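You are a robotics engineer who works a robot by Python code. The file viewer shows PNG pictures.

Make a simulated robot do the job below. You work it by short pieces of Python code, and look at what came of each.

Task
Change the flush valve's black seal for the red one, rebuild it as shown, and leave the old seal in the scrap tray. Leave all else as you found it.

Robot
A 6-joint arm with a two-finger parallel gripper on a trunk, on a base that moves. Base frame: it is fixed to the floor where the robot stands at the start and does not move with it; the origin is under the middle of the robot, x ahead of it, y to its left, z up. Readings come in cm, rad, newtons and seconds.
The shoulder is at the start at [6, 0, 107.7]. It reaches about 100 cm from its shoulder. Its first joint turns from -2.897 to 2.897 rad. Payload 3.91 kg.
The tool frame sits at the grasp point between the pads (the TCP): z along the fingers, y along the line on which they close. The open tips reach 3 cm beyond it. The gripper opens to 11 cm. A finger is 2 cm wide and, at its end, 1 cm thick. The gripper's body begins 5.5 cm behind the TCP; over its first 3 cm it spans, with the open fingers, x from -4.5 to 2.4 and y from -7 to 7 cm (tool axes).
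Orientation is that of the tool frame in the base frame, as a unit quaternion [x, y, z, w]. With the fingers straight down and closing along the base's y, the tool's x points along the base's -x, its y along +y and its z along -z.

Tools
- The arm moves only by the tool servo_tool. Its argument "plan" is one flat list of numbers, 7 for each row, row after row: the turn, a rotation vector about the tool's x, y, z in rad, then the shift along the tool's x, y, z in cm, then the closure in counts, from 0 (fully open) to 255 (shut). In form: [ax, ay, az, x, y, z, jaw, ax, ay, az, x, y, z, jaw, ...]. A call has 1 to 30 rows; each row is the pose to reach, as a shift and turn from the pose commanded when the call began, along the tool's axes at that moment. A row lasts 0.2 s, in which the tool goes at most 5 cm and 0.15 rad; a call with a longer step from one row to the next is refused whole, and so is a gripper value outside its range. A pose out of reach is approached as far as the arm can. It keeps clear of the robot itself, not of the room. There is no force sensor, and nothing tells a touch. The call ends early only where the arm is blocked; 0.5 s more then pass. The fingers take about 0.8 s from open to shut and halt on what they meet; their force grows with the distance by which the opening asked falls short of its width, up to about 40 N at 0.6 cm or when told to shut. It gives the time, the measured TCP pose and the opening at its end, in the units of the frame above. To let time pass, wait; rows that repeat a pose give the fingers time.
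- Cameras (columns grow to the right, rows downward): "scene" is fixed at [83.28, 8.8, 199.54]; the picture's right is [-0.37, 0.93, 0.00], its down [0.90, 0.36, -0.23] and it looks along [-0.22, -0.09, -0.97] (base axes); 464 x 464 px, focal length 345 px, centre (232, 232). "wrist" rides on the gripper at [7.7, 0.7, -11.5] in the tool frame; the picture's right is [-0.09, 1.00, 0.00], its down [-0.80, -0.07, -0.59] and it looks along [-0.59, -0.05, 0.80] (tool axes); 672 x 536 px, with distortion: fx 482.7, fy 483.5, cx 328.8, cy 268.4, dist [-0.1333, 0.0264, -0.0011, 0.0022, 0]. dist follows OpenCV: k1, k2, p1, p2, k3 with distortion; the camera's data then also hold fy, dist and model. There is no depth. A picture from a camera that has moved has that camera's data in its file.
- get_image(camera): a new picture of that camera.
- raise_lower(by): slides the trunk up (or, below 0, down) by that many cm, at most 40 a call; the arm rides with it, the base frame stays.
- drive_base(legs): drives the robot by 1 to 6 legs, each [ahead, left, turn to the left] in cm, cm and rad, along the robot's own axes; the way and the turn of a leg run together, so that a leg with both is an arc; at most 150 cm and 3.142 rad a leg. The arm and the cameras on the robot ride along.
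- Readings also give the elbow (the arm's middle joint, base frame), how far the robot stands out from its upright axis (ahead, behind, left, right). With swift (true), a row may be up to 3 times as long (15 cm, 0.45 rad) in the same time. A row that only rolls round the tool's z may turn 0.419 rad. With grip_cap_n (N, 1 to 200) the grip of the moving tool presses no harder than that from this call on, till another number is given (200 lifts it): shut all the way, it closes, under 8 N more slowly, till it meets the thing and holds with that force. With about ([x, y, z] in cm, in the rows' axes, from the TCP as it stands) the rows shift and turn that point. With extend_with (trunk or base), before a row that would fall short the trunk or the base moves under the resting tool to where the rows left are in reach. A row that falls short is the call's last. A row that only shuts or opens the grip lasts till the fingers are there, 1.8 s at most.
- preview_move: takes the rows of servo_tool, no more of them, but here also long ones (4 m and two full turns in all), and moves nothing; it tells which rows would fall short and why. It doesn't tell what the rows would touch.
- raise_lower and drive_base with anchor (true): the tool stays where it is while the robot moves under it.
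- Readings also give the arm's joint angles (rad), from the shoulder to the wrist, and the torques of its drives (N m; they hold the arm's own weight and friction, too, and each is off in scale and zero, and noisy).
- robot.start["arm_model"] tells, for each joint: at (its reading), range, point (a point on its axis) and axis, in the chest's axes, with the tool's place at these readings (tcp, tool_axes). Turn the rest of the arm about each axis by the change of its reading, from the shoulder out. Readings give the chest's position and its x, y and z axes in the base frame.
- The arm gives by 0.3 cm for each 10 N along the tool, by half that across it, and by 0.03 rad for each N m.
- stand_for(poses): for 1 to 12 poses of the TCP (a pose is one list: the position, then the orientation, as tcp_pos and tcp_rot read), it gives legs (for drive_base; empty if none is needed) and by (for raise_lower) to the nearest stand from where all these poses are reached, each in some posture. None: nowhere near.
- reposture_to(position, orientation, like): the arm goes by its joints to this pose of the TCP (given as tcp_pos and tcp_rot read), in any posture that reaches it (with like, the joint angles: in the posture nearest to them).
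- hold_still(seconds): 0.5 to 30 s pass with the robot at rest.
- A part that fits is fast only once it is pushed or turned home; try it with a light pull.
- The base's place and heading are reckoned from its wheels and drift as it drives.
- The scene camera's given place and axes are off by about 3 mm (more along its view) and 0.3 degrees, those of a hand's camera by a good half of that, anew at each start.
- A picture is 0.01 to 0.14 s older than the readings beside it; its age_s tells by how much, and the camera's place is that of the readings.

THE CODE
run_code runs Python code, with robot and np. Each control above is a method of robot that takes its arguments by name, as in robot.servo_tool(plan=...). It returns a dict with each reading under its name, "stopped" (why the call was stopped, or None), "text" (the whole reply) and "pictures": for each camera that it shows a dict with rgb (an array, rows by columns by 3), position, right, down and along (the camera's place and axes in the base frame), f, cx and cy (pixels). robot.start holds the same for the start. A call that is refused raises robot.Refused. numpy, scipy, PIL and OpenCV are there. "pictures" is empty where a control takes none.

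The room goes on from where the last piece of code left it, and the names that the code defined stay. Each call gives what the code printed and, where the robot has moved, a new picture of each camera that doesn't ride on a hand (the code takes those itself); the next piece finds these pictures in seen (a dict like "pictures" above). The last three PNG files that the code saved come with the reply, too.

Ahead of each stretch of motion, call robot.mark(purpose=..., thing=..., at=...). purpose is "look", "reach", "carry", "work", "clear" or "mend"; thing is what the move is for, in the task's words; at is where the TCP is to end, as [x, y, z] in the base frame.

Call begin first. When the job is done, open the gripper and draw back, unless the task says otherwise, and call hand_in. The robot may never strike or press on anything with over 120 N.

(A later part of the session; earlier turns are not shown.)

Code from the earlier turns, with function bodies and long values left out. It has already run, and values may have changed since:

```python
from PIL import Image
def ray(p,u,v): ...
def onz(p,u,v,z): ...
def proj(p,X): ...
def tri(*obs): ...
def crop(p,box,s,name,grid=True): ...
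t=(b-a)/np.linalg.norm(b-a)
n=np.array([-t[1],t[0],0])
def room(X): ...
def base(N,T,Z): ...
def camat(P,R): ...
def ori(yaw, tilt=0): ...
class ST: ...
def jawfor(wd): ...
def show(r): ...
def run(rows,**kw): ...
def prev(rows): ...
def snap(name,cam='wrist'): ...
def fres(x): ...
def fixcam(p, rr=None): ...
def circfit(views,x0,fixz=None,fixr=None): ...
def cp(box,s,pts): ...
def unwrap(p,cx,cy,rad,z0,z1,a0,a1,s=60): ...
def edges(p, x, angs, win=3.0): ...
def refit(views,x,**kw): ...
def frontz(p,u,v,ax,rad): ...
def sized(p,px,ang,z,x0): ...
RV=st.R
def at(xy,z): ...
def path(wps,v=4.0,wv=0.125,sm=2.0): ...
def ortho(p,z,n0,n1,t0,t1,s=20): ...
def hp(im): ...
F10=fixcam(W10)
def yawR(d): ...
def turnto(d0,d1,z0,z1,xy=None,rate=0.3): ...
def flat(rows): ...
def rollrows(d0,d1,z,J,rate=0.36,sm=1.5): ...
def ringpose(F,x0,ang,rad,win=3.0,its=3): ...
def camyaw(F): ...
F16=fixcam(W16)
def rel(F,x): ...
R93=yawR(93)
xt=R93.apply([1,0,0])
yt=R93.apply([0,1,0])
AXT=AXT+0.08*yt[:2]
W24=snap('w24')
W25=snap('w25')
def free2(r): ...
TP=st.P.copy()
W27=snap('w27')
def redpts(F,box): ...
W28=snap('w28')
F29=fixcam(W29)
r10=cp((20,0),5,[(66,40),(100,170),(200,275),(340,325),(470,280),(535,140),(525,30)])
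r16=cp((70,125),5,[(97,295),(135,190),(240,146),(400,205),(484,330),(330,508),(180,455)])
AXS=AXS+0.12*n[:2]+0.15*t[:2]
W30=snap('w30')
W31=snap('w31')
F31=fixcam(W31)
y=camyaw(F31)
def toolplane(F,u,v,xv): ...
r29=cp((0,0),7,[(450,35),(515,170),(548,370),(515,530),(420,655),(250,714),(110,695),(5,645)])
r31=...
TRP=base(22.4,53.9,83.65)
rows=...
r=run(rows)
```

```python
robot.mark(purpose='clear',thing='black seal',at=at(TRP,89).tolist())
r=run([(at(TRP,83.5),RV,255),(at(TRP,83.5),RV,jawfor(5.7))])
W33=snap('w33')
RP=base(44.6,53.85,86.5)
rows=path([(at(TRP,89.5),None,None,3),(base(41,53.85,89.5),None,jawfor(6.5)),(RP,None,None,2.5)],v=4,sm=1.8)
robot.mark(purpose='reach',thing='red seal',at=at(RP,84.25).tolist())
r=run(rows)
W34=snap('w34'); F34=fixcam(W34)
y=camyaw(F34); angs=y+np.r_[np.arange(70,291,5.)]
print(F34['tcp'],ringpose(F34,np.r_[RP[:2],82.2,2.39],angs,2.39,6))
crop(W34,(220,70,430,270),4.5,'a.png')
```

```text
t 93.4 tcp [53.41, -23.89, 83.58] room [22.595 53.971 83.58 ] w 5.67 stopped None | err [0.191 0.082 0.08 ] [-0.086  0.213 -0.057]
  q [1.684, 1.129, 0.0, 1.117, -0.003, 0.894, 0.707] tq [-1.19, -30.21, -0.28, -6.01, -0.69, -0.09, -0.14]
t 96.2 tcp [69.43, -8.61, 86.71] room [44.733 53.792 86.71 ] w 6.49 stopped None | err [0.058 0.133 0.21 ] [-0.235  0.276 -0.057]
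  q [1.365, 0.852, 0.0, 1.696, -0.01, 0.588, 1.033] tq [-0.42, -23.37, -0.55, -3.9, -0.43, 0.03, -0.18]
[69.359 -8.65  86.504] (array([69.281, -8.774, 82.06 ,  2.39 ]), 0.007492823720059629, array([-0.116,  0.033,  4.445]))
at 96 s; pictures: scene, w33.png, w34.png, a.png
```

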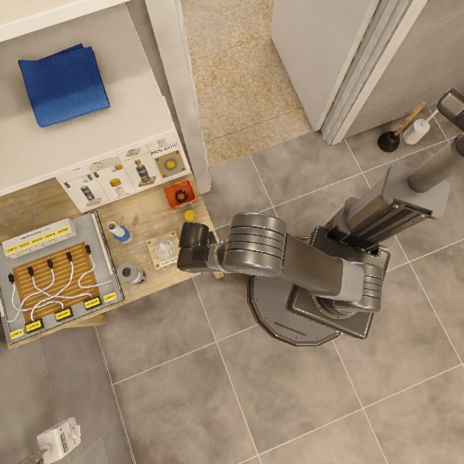

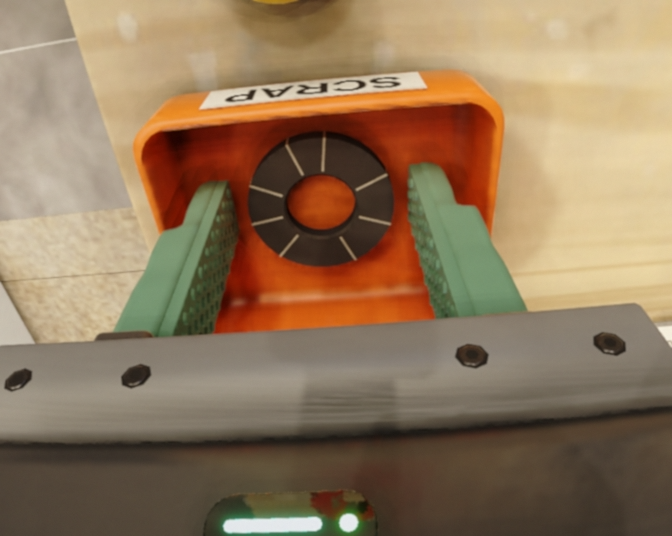

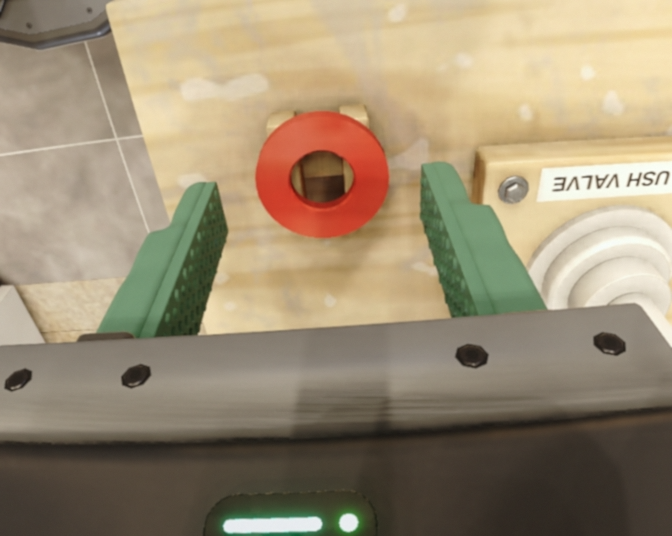

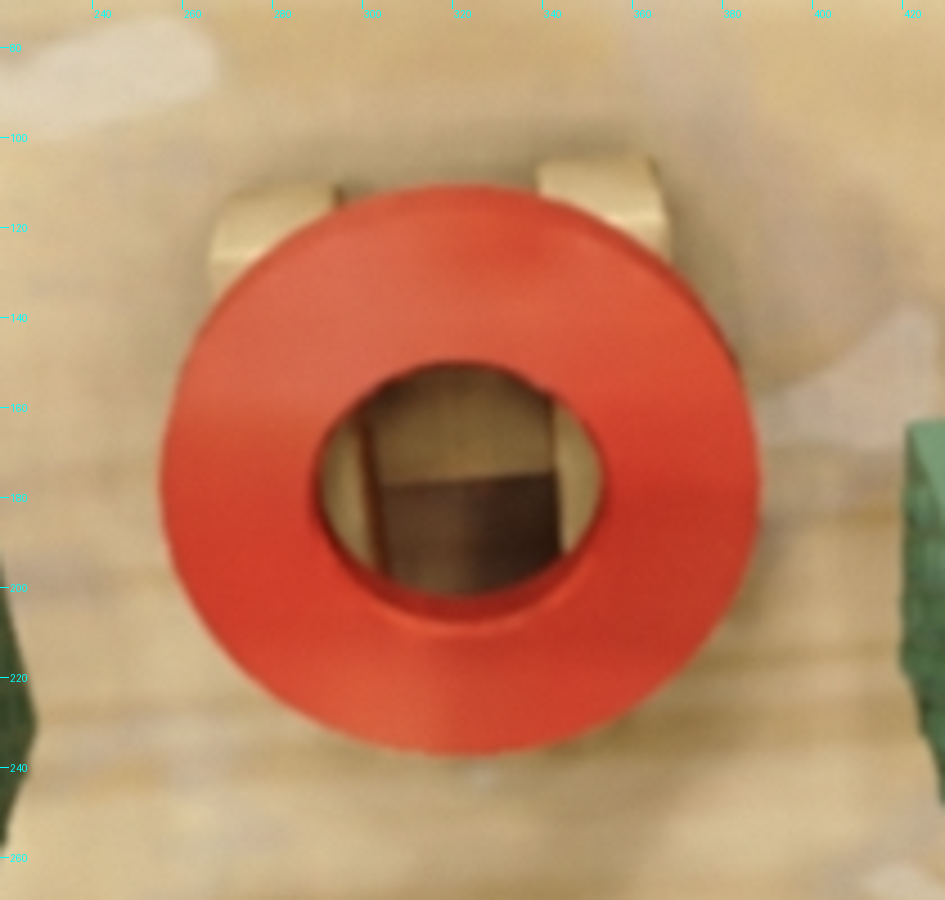

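```python
RP=at(RP-0.11*n+0.03*t,84.08)
r=run(path([(RP,RV,jawfor(5.9))],v=1.5,sm=1.5)+[(RP,RV,255)])
W35=snap('w35')
robot.mark(purpose='carry',thing='red seal',at=at(AXS,87.1).tolist())
rows=path([(at(RP,91),None,None,3),(base(42,59.5,93.3),None,None,3),(at(AXS,93.2),None,None,3),(at(AXS,92.0),None,None,1.2)],sm=1.6)
r=run(rows)
W36=snap('w36'); F36=fixcam(W36)
for nm,F in (('31',F31),('36',F36)):
    y=camyaw(F); print(nm,ringpose(F,np.r_[F['tcp'][:2],F['tcp'][2]-2.0,2.39],y+np.r_[np.arange(120,241,5.),62,66,70,-62,-66,-70],2.39,4))
    x0=np.r_[F['tcp'][:2],82.3,3.35]
    for it in range(3): x0,e=circfit([(F,edges(F,x0,y+np.arange(-100,101,5.),4 if it==0 else 2))],x0,fixz=F['tcp'][2]-((93.2 if nm=='31' else 92.0)-82.4))
    print('flange',x0,e,rel(F,x0))
a=crop(W31,(230,30,420,290),3.7,'a.png');b=crop(W36,(230,30,420,290),3.7,'a.png')
Image.fromarray(np.hstack([np.array(a),np.array(b)])).save('a.png')
```

```text
t 98.1 tcp [69.41, -8.84, 84.23] room [44.561 53.946 84.23 ] w 4.67 stopped None | err [0.097 0.    0.15 ] [0.17  0.192 0.05 ]
  q [1.367, 0.909, 0.0, 1.686, -0.007, 0.546, 1.028] tq [-0.95, -24.12, -0.72, -3.4, -0.42, -0.03, -0.12]
t 100.4 tcp [73.56, -20.81, 92.14] room [39.395 65.514 92.14 ] w 4.67 stopped None | err [0.087 0.062 0.14 ] [0.17  0.192 0.05 ]
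  q [1.34, 0.925, 0.0, 1.262, -0.005, 0.955, 1.051] tq [-1.84, -27.85, -0.76, -6.41, -0.67, -0.1, -0.09]
31 (array([ 73.405, -20.676,  91.163,   2.39 ]), 0.013035921688109464, array([-0.029,  0.025,  1.972]))
flange [ 73.407 -20.664  82.335   3.339] 0.015353963080564394 [-0.06   0.027 10.8  ]
36 (array([ 73.643, -20.783,  90.229,   2.39 ]), 0.014953457801273124, array([0.114, 0.024, 1.761]))
flange [ 73.385 -20.727  82.39    3.33 ] 0.014500330291241013 [-0.027 -0.153  9.601]
at 100 s; pictures: scene, w35.png, w36.png, a.png
```

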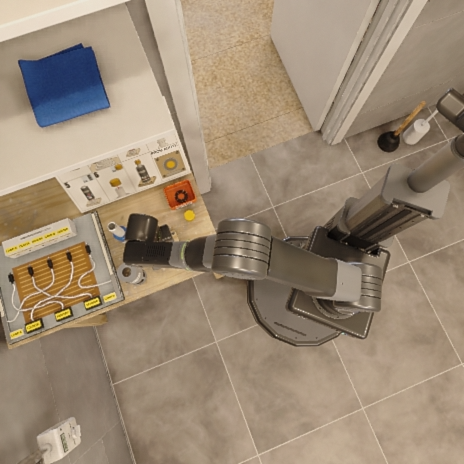

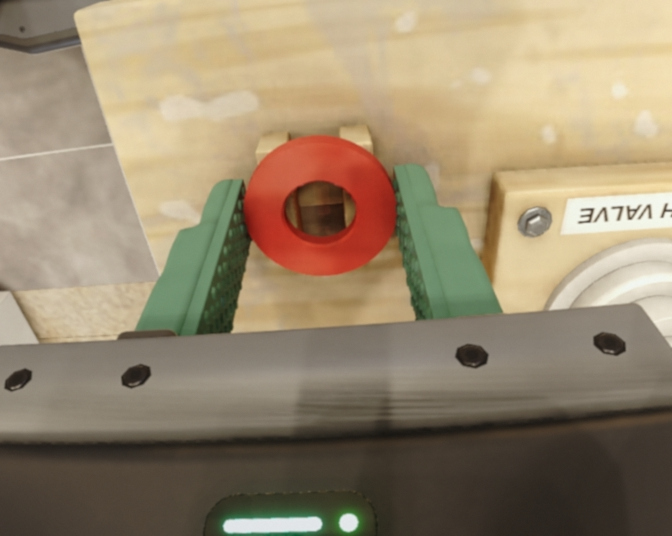

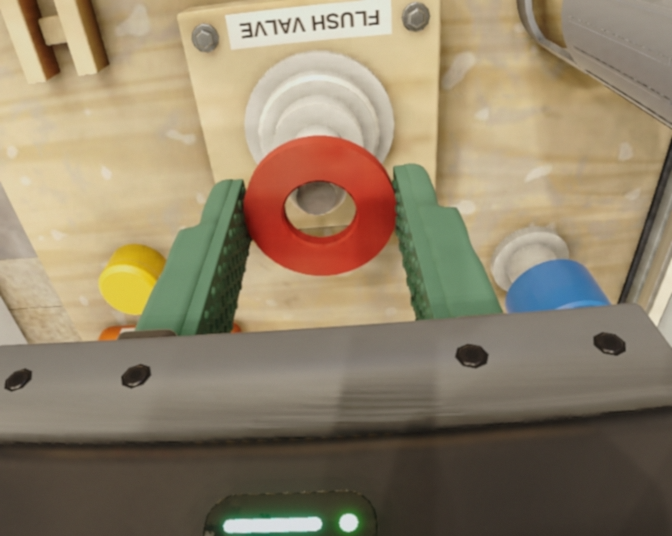

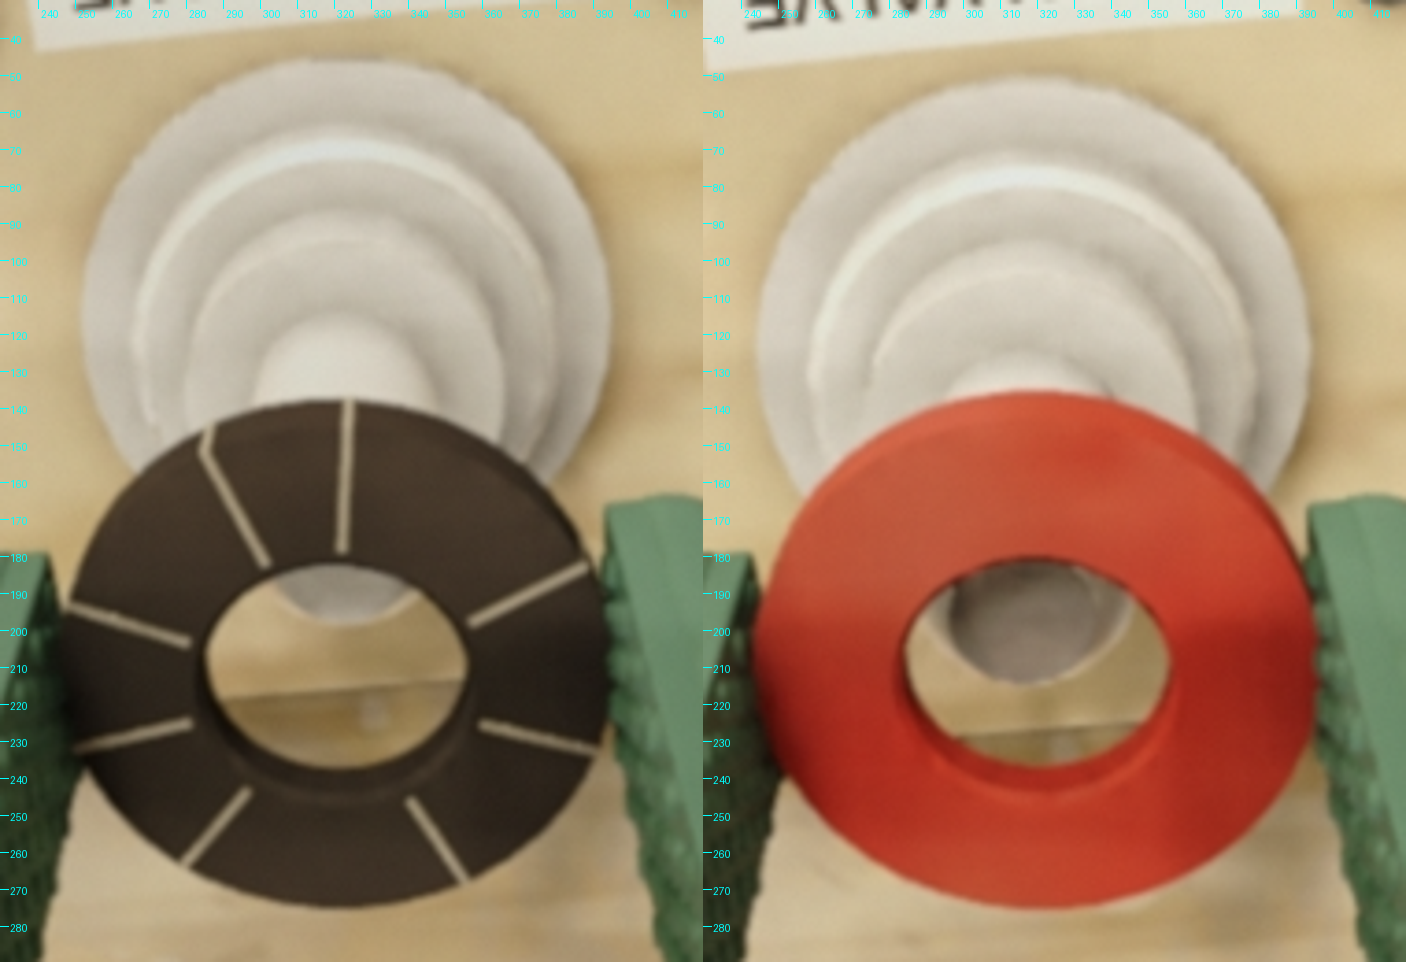

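```python
AXR=AXS-0.14*t[:2]-0.1*n[:2]
def fz(r): return (r['joint torques'][1]-free2(r))/0.58
r=run(path([(at(AXR,91.3),None,None,0.7),(at(AXR,89.8),None,None,0.7),(at(AXR,86.9),None,None,1.1)],sm=1.5)); print('push N',fz(r))
W37=snap('w37')
if fz(r)<8:
    robot.mark(purpose='work',thing='red seal',at=at(AXR,86.3).tolist())
    r=run(path([(at(AXR,86.3),None,None)],v=0.3,sm=1)); print('push N',fz(r))
    W38=snap('w38')
```

```text
t 102.4 tcp [73.34, -20.87, 86.99] room [39.194 65.408 86.99 ] w 4.67 stopped None | err [ 0.035 -0.032  0.09 ] [0.127 0.298 0.05 ]
  q [1.344, 1.007, 0.0, 1.274, -0.007, 0.859, 1.051] tq [-1.92, -26.7, -0.36, -4.65, -0.11, 0.21, -0.17]
push N 3.5844222620938715
t 103.3 tcp [73.43, -20.91, 86.95] room [39.232 65.498 86.95 ] w 4.67 stopped None | err [ 0.125 -0.072  0.65 ] [-0.023  0.362  0.05 ]
  q [1.342, 1.014, 0.0, 1.267, -0.01, 0.862, 1.052] tq [-2.09, -20.44, -0.71, -3.35, 0.19, -0.17, -0.12]
push N 14.553907537333936
at 103 s; pictures: scene, w37.png, w38.png
```

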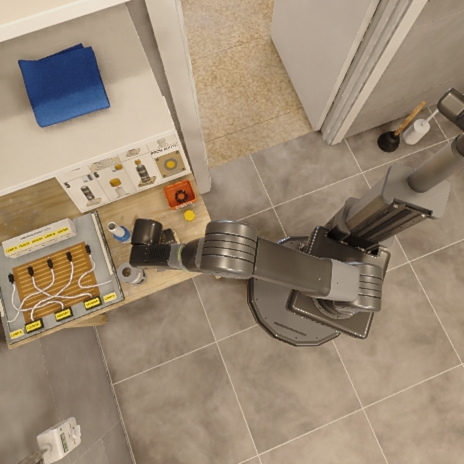

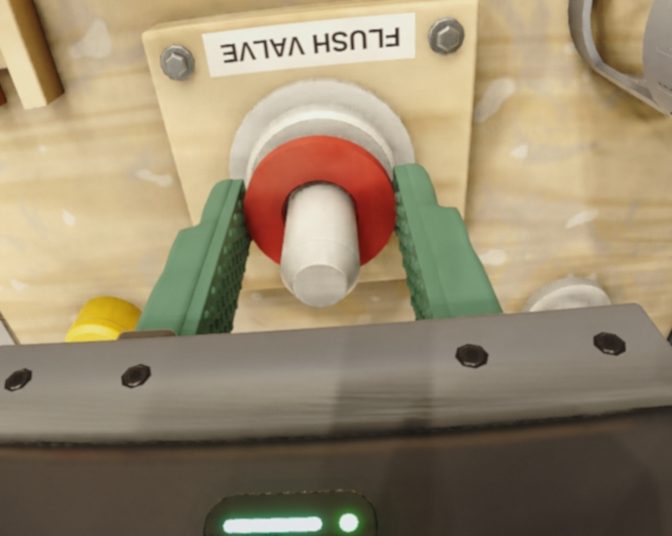

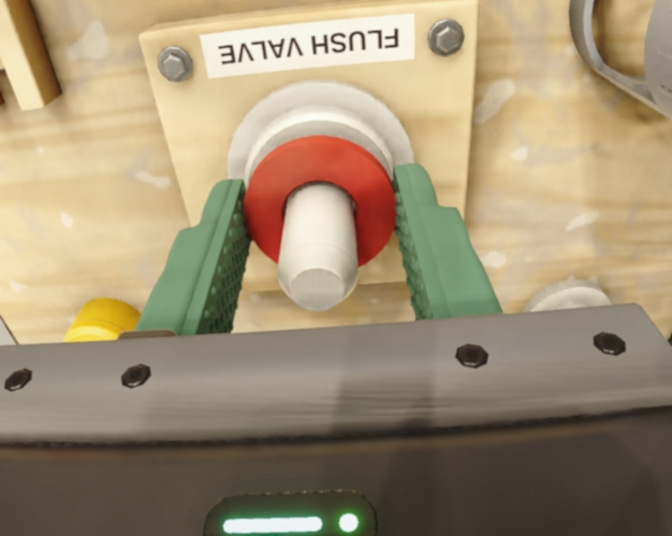

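```python
robot.mark(purpose='work',thing='red seal',at=at(AXR,87.1).tolist())
r=run(path([(at(AXR,87.1),None,None)],v=0.4,sm=1)); print('push N',fz(r))
W39=snap('w39')
ims=[np.array(crop(W,(230,70,420,320),2.6,'a.png')) for W in (W30,W38,W39)]
Image.fromarray(np.hstack(ims)).save('a.png')
```

```text
t 104.3 tcp [73.27, -20.82, 87.32] room [39.177 65.323 87.32 ] w 4.67 stopped None | err [-0.035  0.018  0.22 ] [0.063 0.149 0.05 ]
  q [1.346, 1.005, 0.0, 1.272, -0.005, 0.864, 1.047] tq [-1.13, -27.5, -0.38, -5.6, -0.73, -0.11, -0.06]
push N 2.187103850618326
at 104 s; pictures: scene, w39.png, a.png
```

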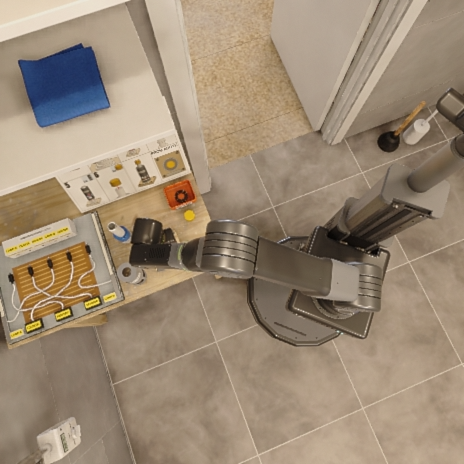

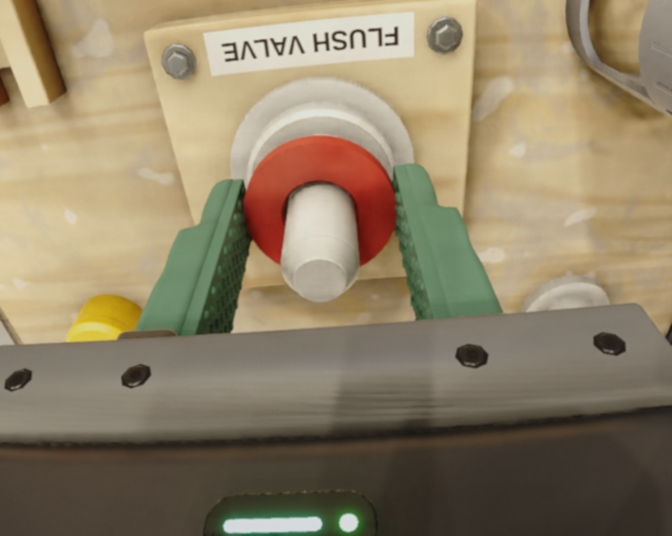

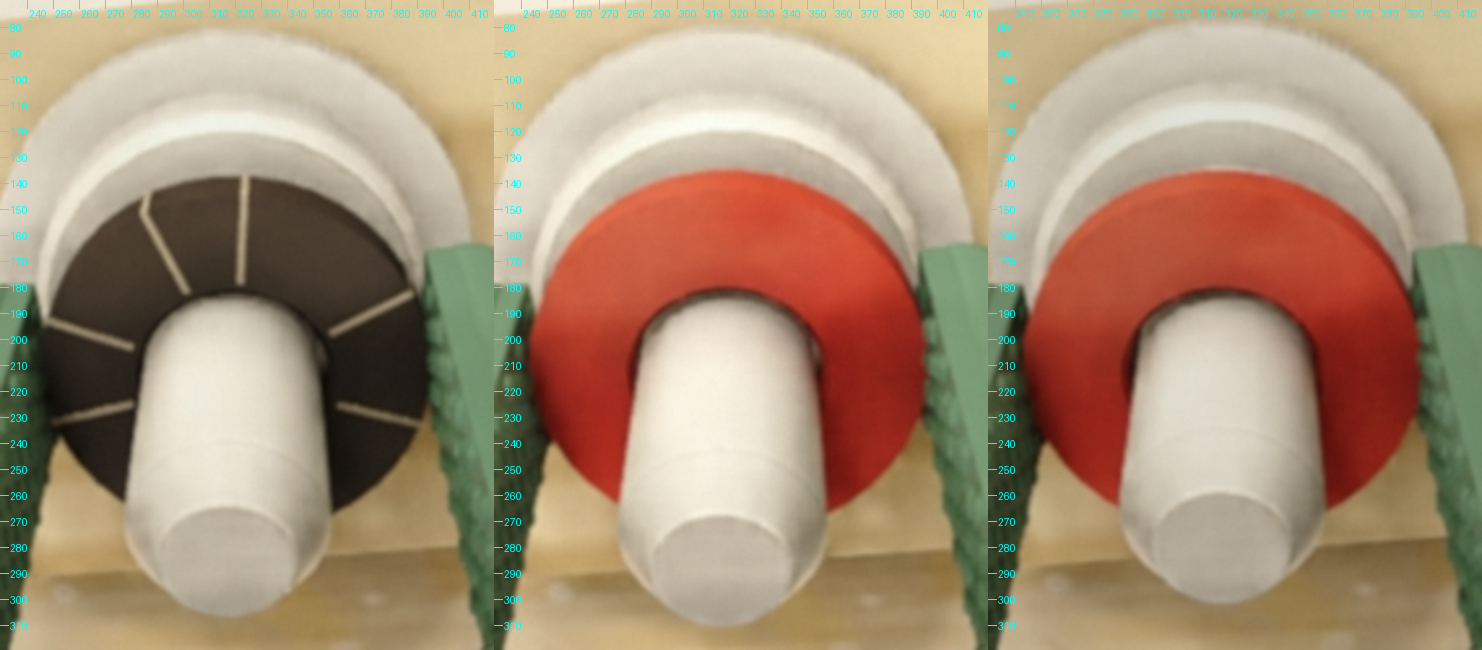

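```python
r=run(path([(at(AXR,85.95),None,None)],v=0.5,sm=1)); print('push N',fz(r))
W40=snap('w40')
robot.mark(purpose='clear',thing='red seal',at=at(AXR,97).tolist())
r=run([(at(AXR,86.75),RV,255),(at(AXR,86.75),RV,jawfor(6.2))])
W41=snap('w41')
F28=fixcam(W28); F24=fixcam(W24)
def tubetop(F,pts,zrel):
    x,e=circfit([(F,pts)],np.r_[F['tcp'][:2],F['tcp'][2]+zrel,1.33],fixz=F['tcp'][2]+zrel); return x,e,rel(F,x)
ims=[np.array(crop(W,(240,40,400,330),3,'a.png')) for W in (W24,W27,W28)]
Image.fromarray(np.hstack(ims)).save('a.png')
```

```text
t 105.2 tcp [73.48, -20.92, 86.84] room [39.262 65.54  86.84 ] w 4.67 stopped None | err [ 0.175 -0.082  0.89 ] [0.19  0.448 0.05 ]
  q [1.342, 1.016, 0.0, 1.265, -0.012, 0.864, 1.054] tq [-1.75, -17.07, -0.5, -2.32, 0.33, -0.6, -0.09]
push N 20.414285281124712
t 106.5 tcp [73.39, -20.82, 86.8] room [39.265 65.405 86.8  ] w 6.16 stopped None | err [0.085 0.018 0.05 ] [ 0.043 -0.106  0.156]
  q [1.346, 1.012, 0.0, 1.271, 0.002, 0.857, 1.042] tq [-0.87, -28.78, -0.39, -5.58, -0.64, -0.14, -0.21]
at 106 s; pictures: scene, w40.png, w41.png, a.png
```

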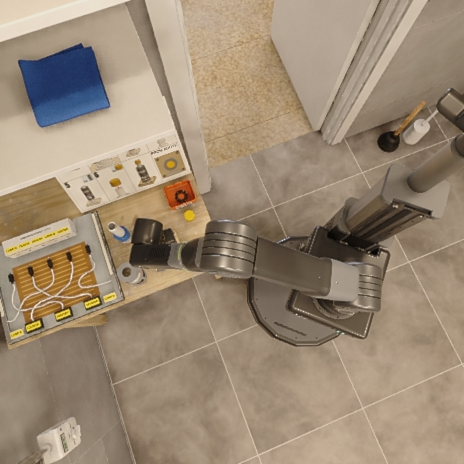

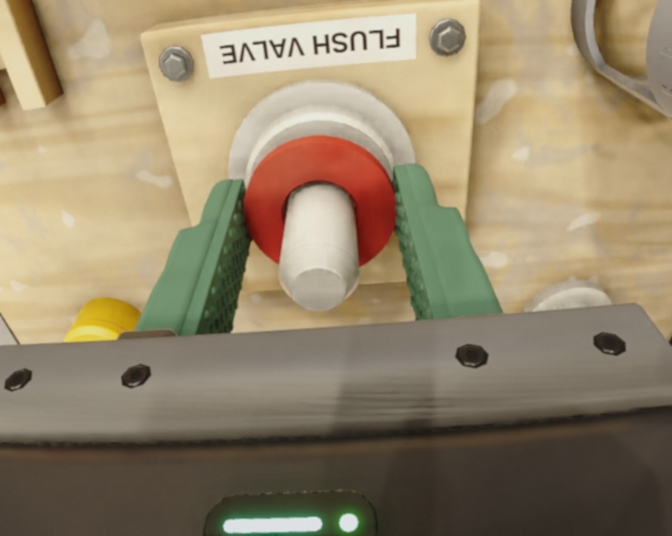

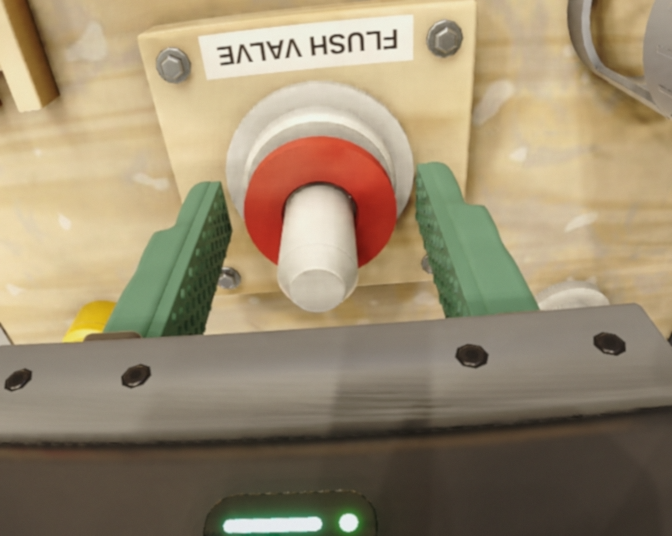

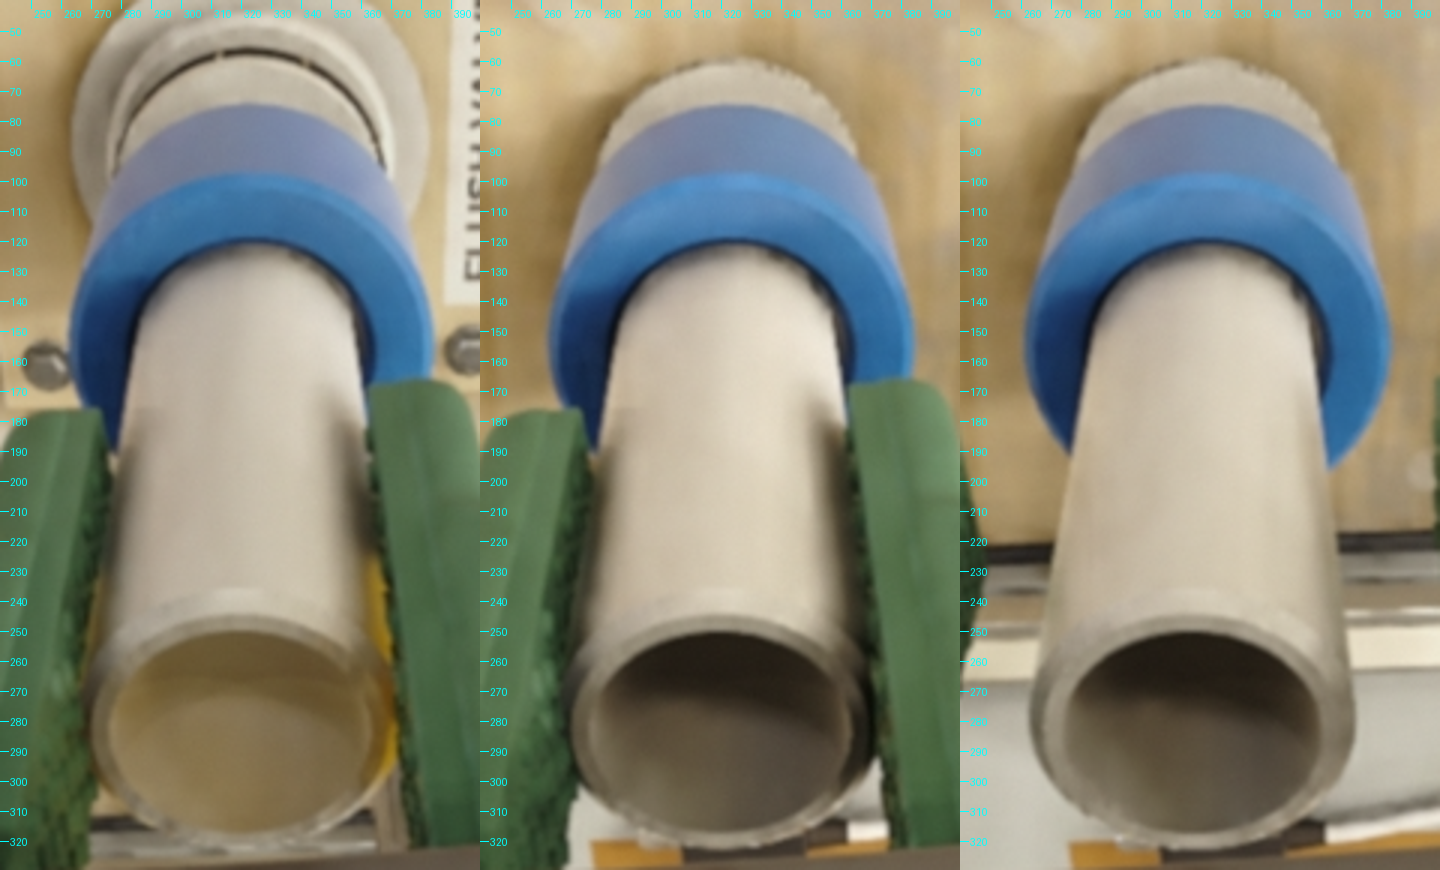

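```python
TP2=TP-0.05*yt
rows=path([(at(AXR,93),None,None,3),(base(37.5,67.5,100.3),yawR(35),jawfor(5.6)),(at(TP2,100.3),R93,jawfor(5.0)),(at(TP2,93.55),None,None,2.2)],wv=0.14,sm=1.6)
prev(rows)
robot.mark(purpose='reach',thing='white tube with the blue float',at=at(TP2,93.55).tolist())
r=run(rows)
W42=snap('w42')
ims=[np.array(crop(W,(220,40,420,330),2.4,'a.png')) for W in (W24,W28,W42)]
Image.fromarray(np.hstack(ims)).save('a.png')
```

```text
19 rows: every row is in reach
t 110.7 tcp [74.41, -35.9, 93.67] room [29.688 77.099 93.67 ] w 5.02 stopped None | err [0.239 0.093 0.12 ] [ 0.213 -0.084 -0.071]
  q [1.382, 1.227, 0.0, 0.559, 0.0, 1.354, -0.614] tq [-0.58, -34.51, -0.66, -8.45, -0.94, 0.02, -0.12]
at 111 s; pictures: scene, w42.png, a.png
```

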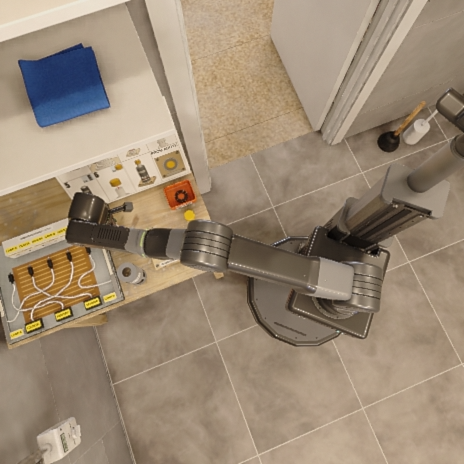

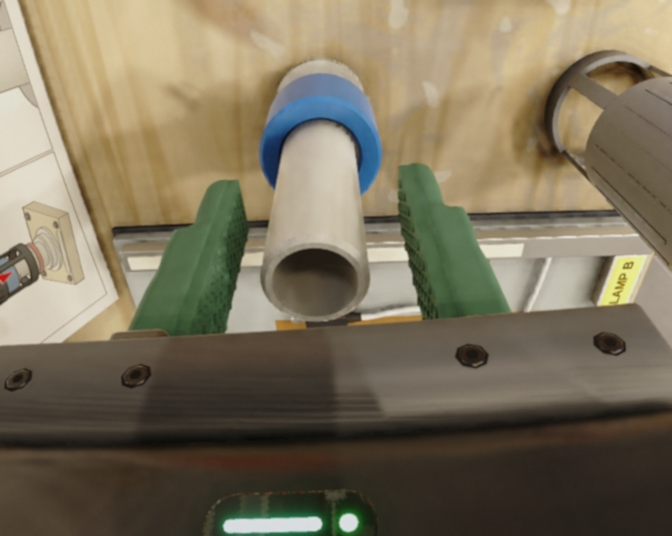

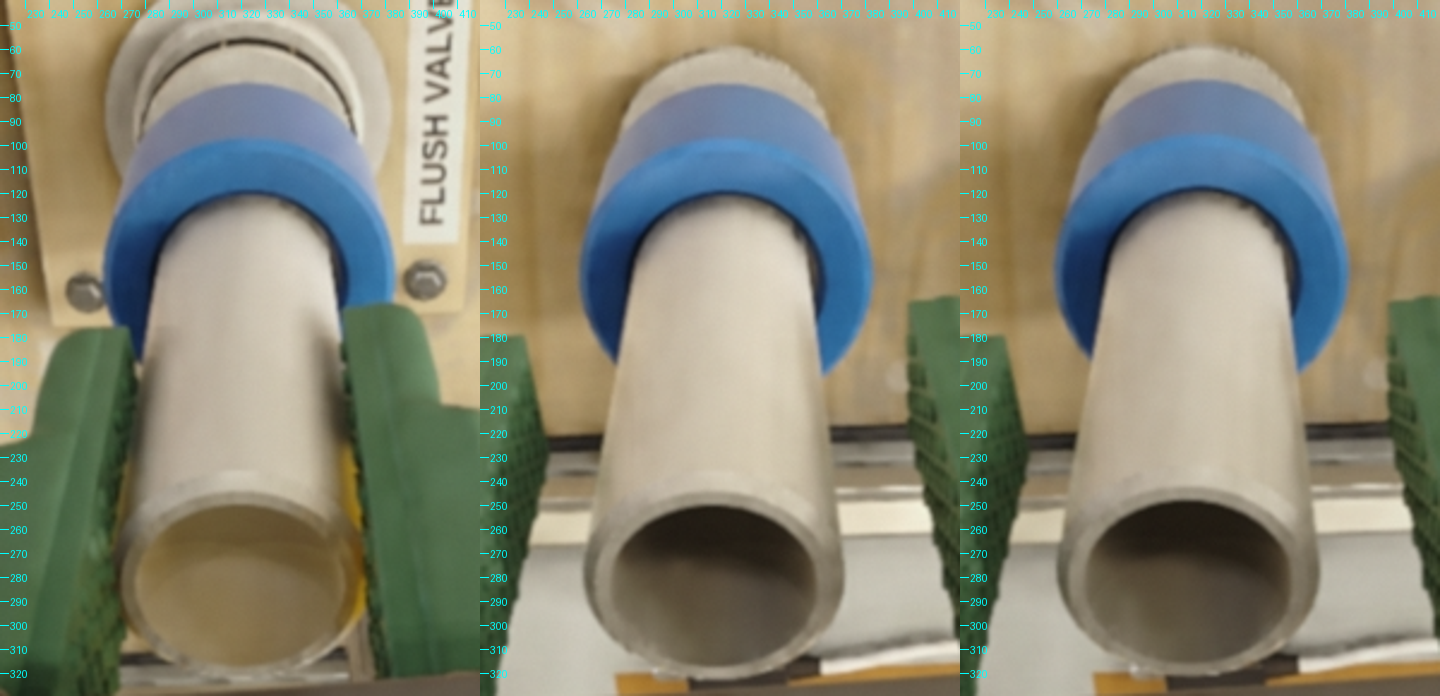

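```python
TP2=at(TP2-0.1*yt+0.04*xt,93.55)
r=run([(TP2,R93,jawfor(4.2)),(TP2,R93,255)])
W43=snap('w43')
robot.mark(purpose='carry',thing='white tube with the blue float',at=at(AXT,98.6).tolist())
rows=path([(at(TP2,100),None,None,3),(base(34.5,71,104.3),None,None,3),(at(AXT,104.5),None,None,2.5),(at(AXT,102.9),None,None,1.0)],sm=1.6)
r=run(rows)
W44=snap('w44'); F44=fixcam(W44)
y=camyaw(F44); x0=np.r_[F44['tcp'][:2],82.3,3.35]
for it in range(3): x0,e=circfit([(F44,edges(F44,x0,y+np.arange(-90,91,5.),4 if it==0 else 2))],x0,fixz=F44['tcp'][2]-(102.9-82.35))
print('flange',x0,e,rel(F44,x0))
for nm,W,zc in (('24',W24,98.6),('25',W25,99.4)):
    F=fixcam(W);x0=np.r_[F['tcp'][:2],82.3,3.35]
    for it in range(3): x0,e=circfit([(F,edges(F,x0,y+np.arange(-90,91,5.),4 if it==0 else 2))],x0,fixz=F['tcp'][2]-(zc-82.35))
    print(nm,'flange',x0,e,rel(F,x0))
ims=[np.array(crop(W,(240,0,400,330),3,'a.png')) for W in (W25,W43,W44)]
Image.fromarray(np.hstack(ims)).save('a.png')
```

```text
t 111.6 tcp [74.24, -36.0, 93.57] room [29.496 77.056 93.57 ] w 2.68 stopped None | err [0.167 0.039 0.02 ] [-0.233 -0.278 -0.071]
  q [1.386, 1.225, 0.0, 0.562, 0.002, 1.347, -0.618] tq [-0.71, -34.03, -0.31, -8.31, -0.89, -0.14, -0.18]
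t 114.5 tcp [73.55, -20.64, 103.02] room [ 39.504  65.384 103.02 ] w 2.68 stopped None | err [0.301 0.176 0.12 ] [-0.233 -0.278 -0.071]
  q [1.346, 0.768, 0.0, 1.199, 0.002, 1.168, -0.578] tq [-0.66, -25.62, -0.61, -7.8, -0.82, 0.01, -0.21]
flange [ 73.129 -20.874  82.301   3.378] 0.012855867836928188 [ 0.093 -0.224 20.55 ]
24 flange [ 73.185 -20.916  82.214   3.365] 0.013307893262908347 [-0.197 -0.016 16.25 ]
25 flange [ 73.127 -20.852  82.356   3.363] 0.01535039856138481 [-0.094 -0.052 17.05 ]
at 114 s; pictures: scene, w43.png, w44.png, a.png
```

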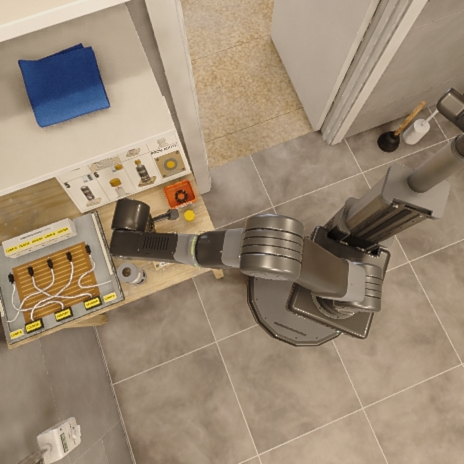

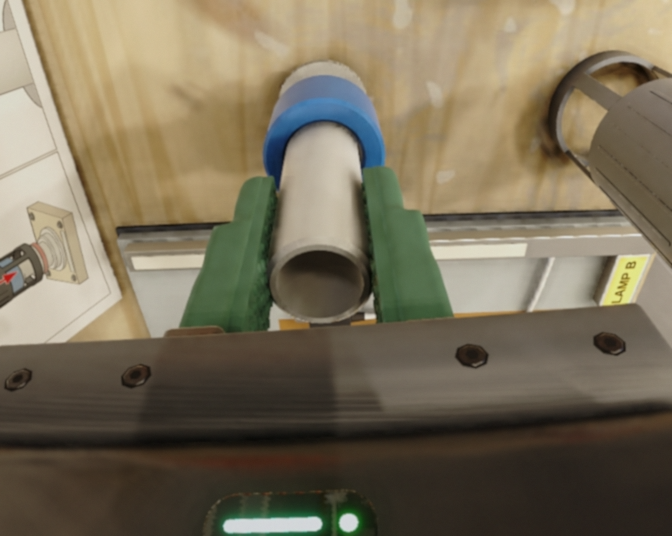

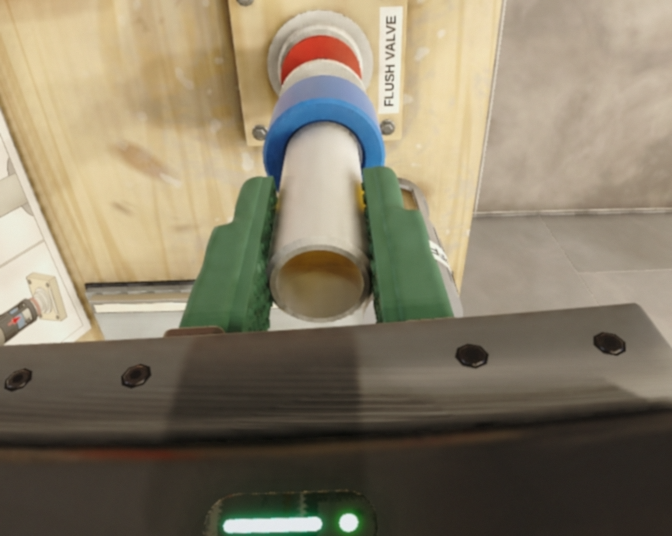

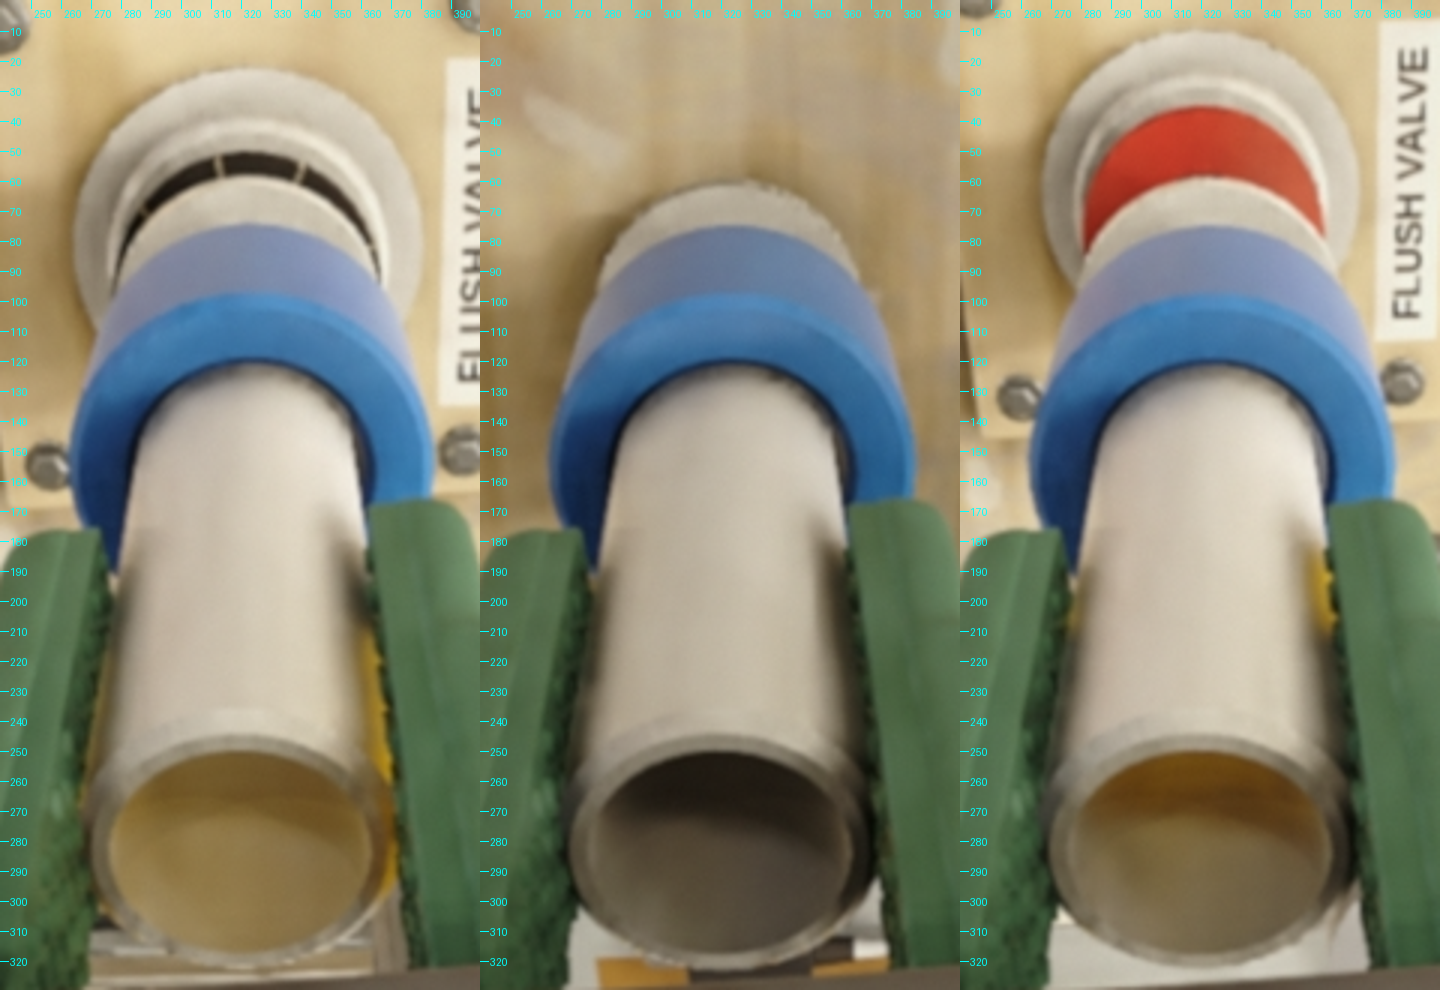

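```python
AXT2=AXT+0.2*xt[:2]-0.2*yt[:2]
r=run(path([(at(AXT2,102.4),None,None,0.5),(at(AXT2,101),None,None,0.6)],sm=1.2)); print('push N',fz(r))
if fz(r)<8:
    r=run(path([(at(AXT2,98.6),None,None,1.0)],sm=1.2)); print('push N',fz(r))
W45=snap('w45')
ims=[np.array(crop(W,(240,0,400,330),3,'a.png')) for W in (W24,W45)]
Image.fromarray(np.hstack(ims)).save('a.png')
```

```text
t 116.1 tcp [73.1, -20.71, 100.98] room [ 39.128  65.127 100.98 ] w 2.68 stopped None | err [ 0.134  0.116 -0.02 ] [-0.191 -0.171 -0.071]
  q [1.353, 0.791, 0.0, 1.216, 0.002, 1.129, -0.585] tq [0.54, -26.63, -0.54, -7.62, -1.22, -0.09, -0.16]
push N -0.792233403369325
t 117.2 tcp [73.06, -20.77, 98.66] room [39.058 65.143 98.66 ] w 2.68 stopped None | err [0.094 0.056 0.06 ] [ 0.     0.    -0.071]
  q [1.351, 0.824, 0.0, 1.234, 0.0, 1.08, -0.581] tq [-0.26, -27.02, -0.58, -7.13, -1.08, -0.24, -0.18]
push N -0.6689564747840798
at 117 s; pictures: scene, w45.png, a.png
```

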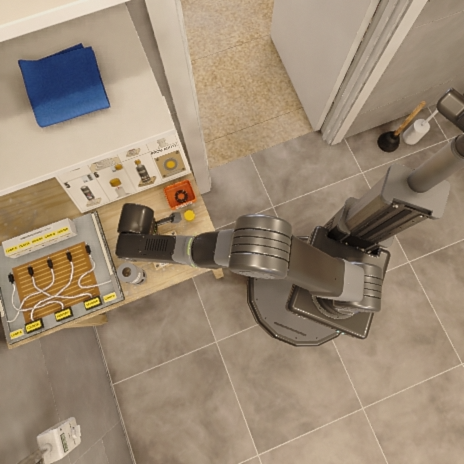

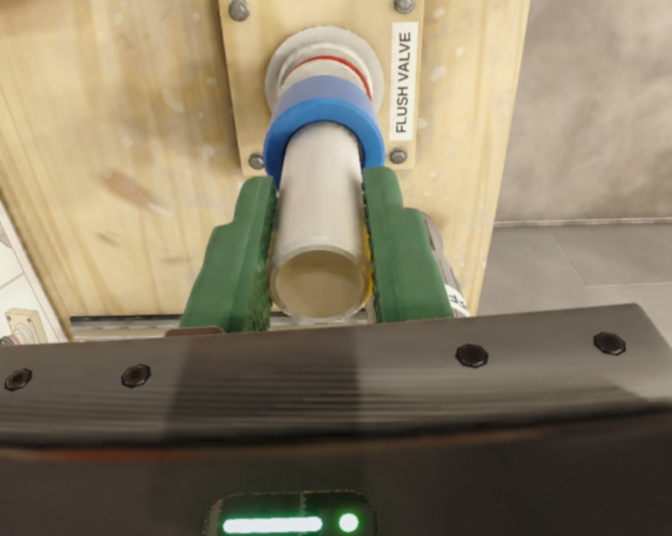

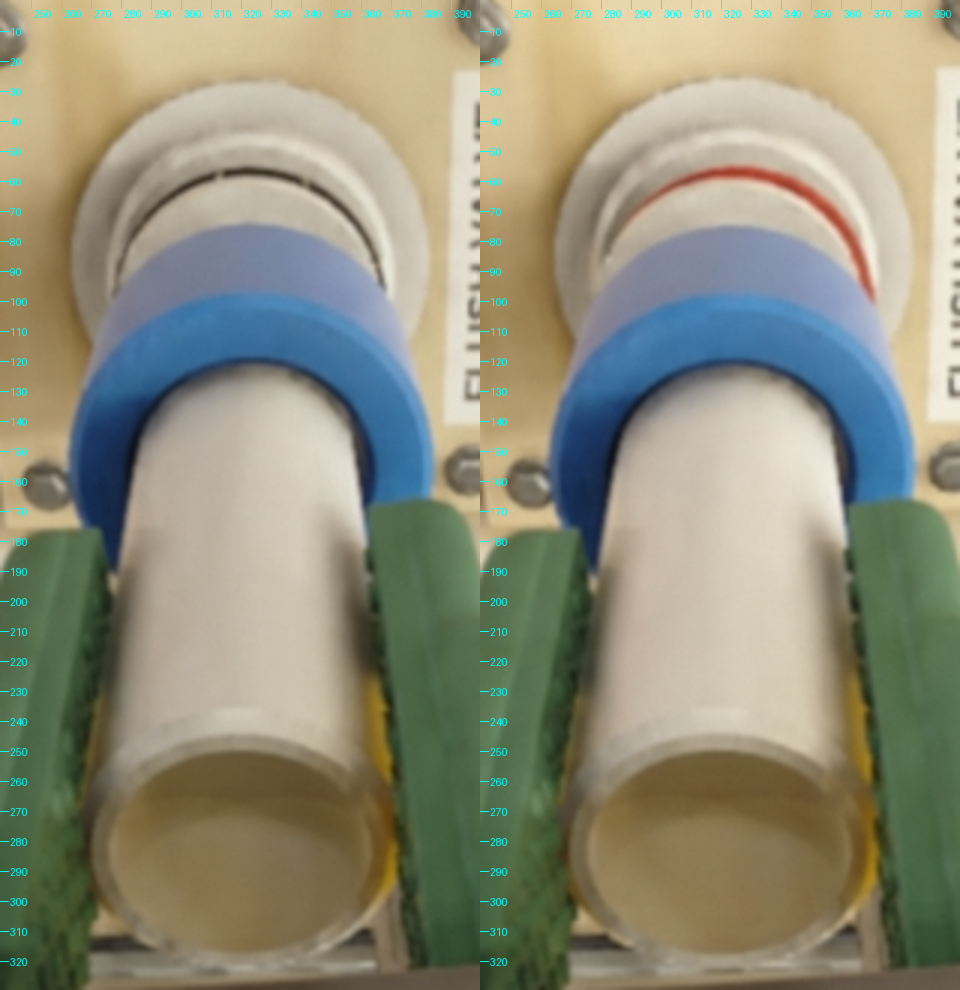

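```python
robot.mark(purpose='work',thing='white tube with the blue float',at=at(AXT2,97.7).tolist())
r=run(path([(at(AXT2,97.7),None,None)],v=0.4,sm=1)); print('push N',fz(r))
W46=snap('w46')
r=run(path([(at(AXT2,98.75),None,None)],v=0.5,sm=1)); print('push N',fz(r))
W47=snap('w47')
ims=[np.array(crop(W,(240,0,400,330),3,'a.png')) for W in (W45,W46,W47)]
Image.fromarray(np.hstack(ims)).save('a.png')
```

```text
t 118.3 tcp [73.25, -20.78, 98.53] room [39.19 65.28 98.53] w 2.68 stopped None | err [0.284 0.046 0.83 ] [ 0.042  0.107 -0.071]
  q [1.349, 0.831, 0.0, 1.227, -0.002, 1.084, -0.581] tq [-0.74, -15.18, -0.29, -3.64, -0.14, -0.68, -0.13]
push N 19.969436699305756
t 119.9 tcp [73.21, -20.76, 98.8] room [39.174 65.238 98.8  ] w 2.68 stopped None | err [0.244 0.066 0.05 ] [-0.042 -0.107 -0.071]
  q [1.351, 0.822, 0.0, 1.234, 0.0, 1.084, -0.581] tq [-0.09, -27.17, -0.47, -7.56, -1.19, -0.27, -0.15]
push N -0.9802998704930477
at 120 s; pictures: scene, w46.png, w47.png, a.png
```

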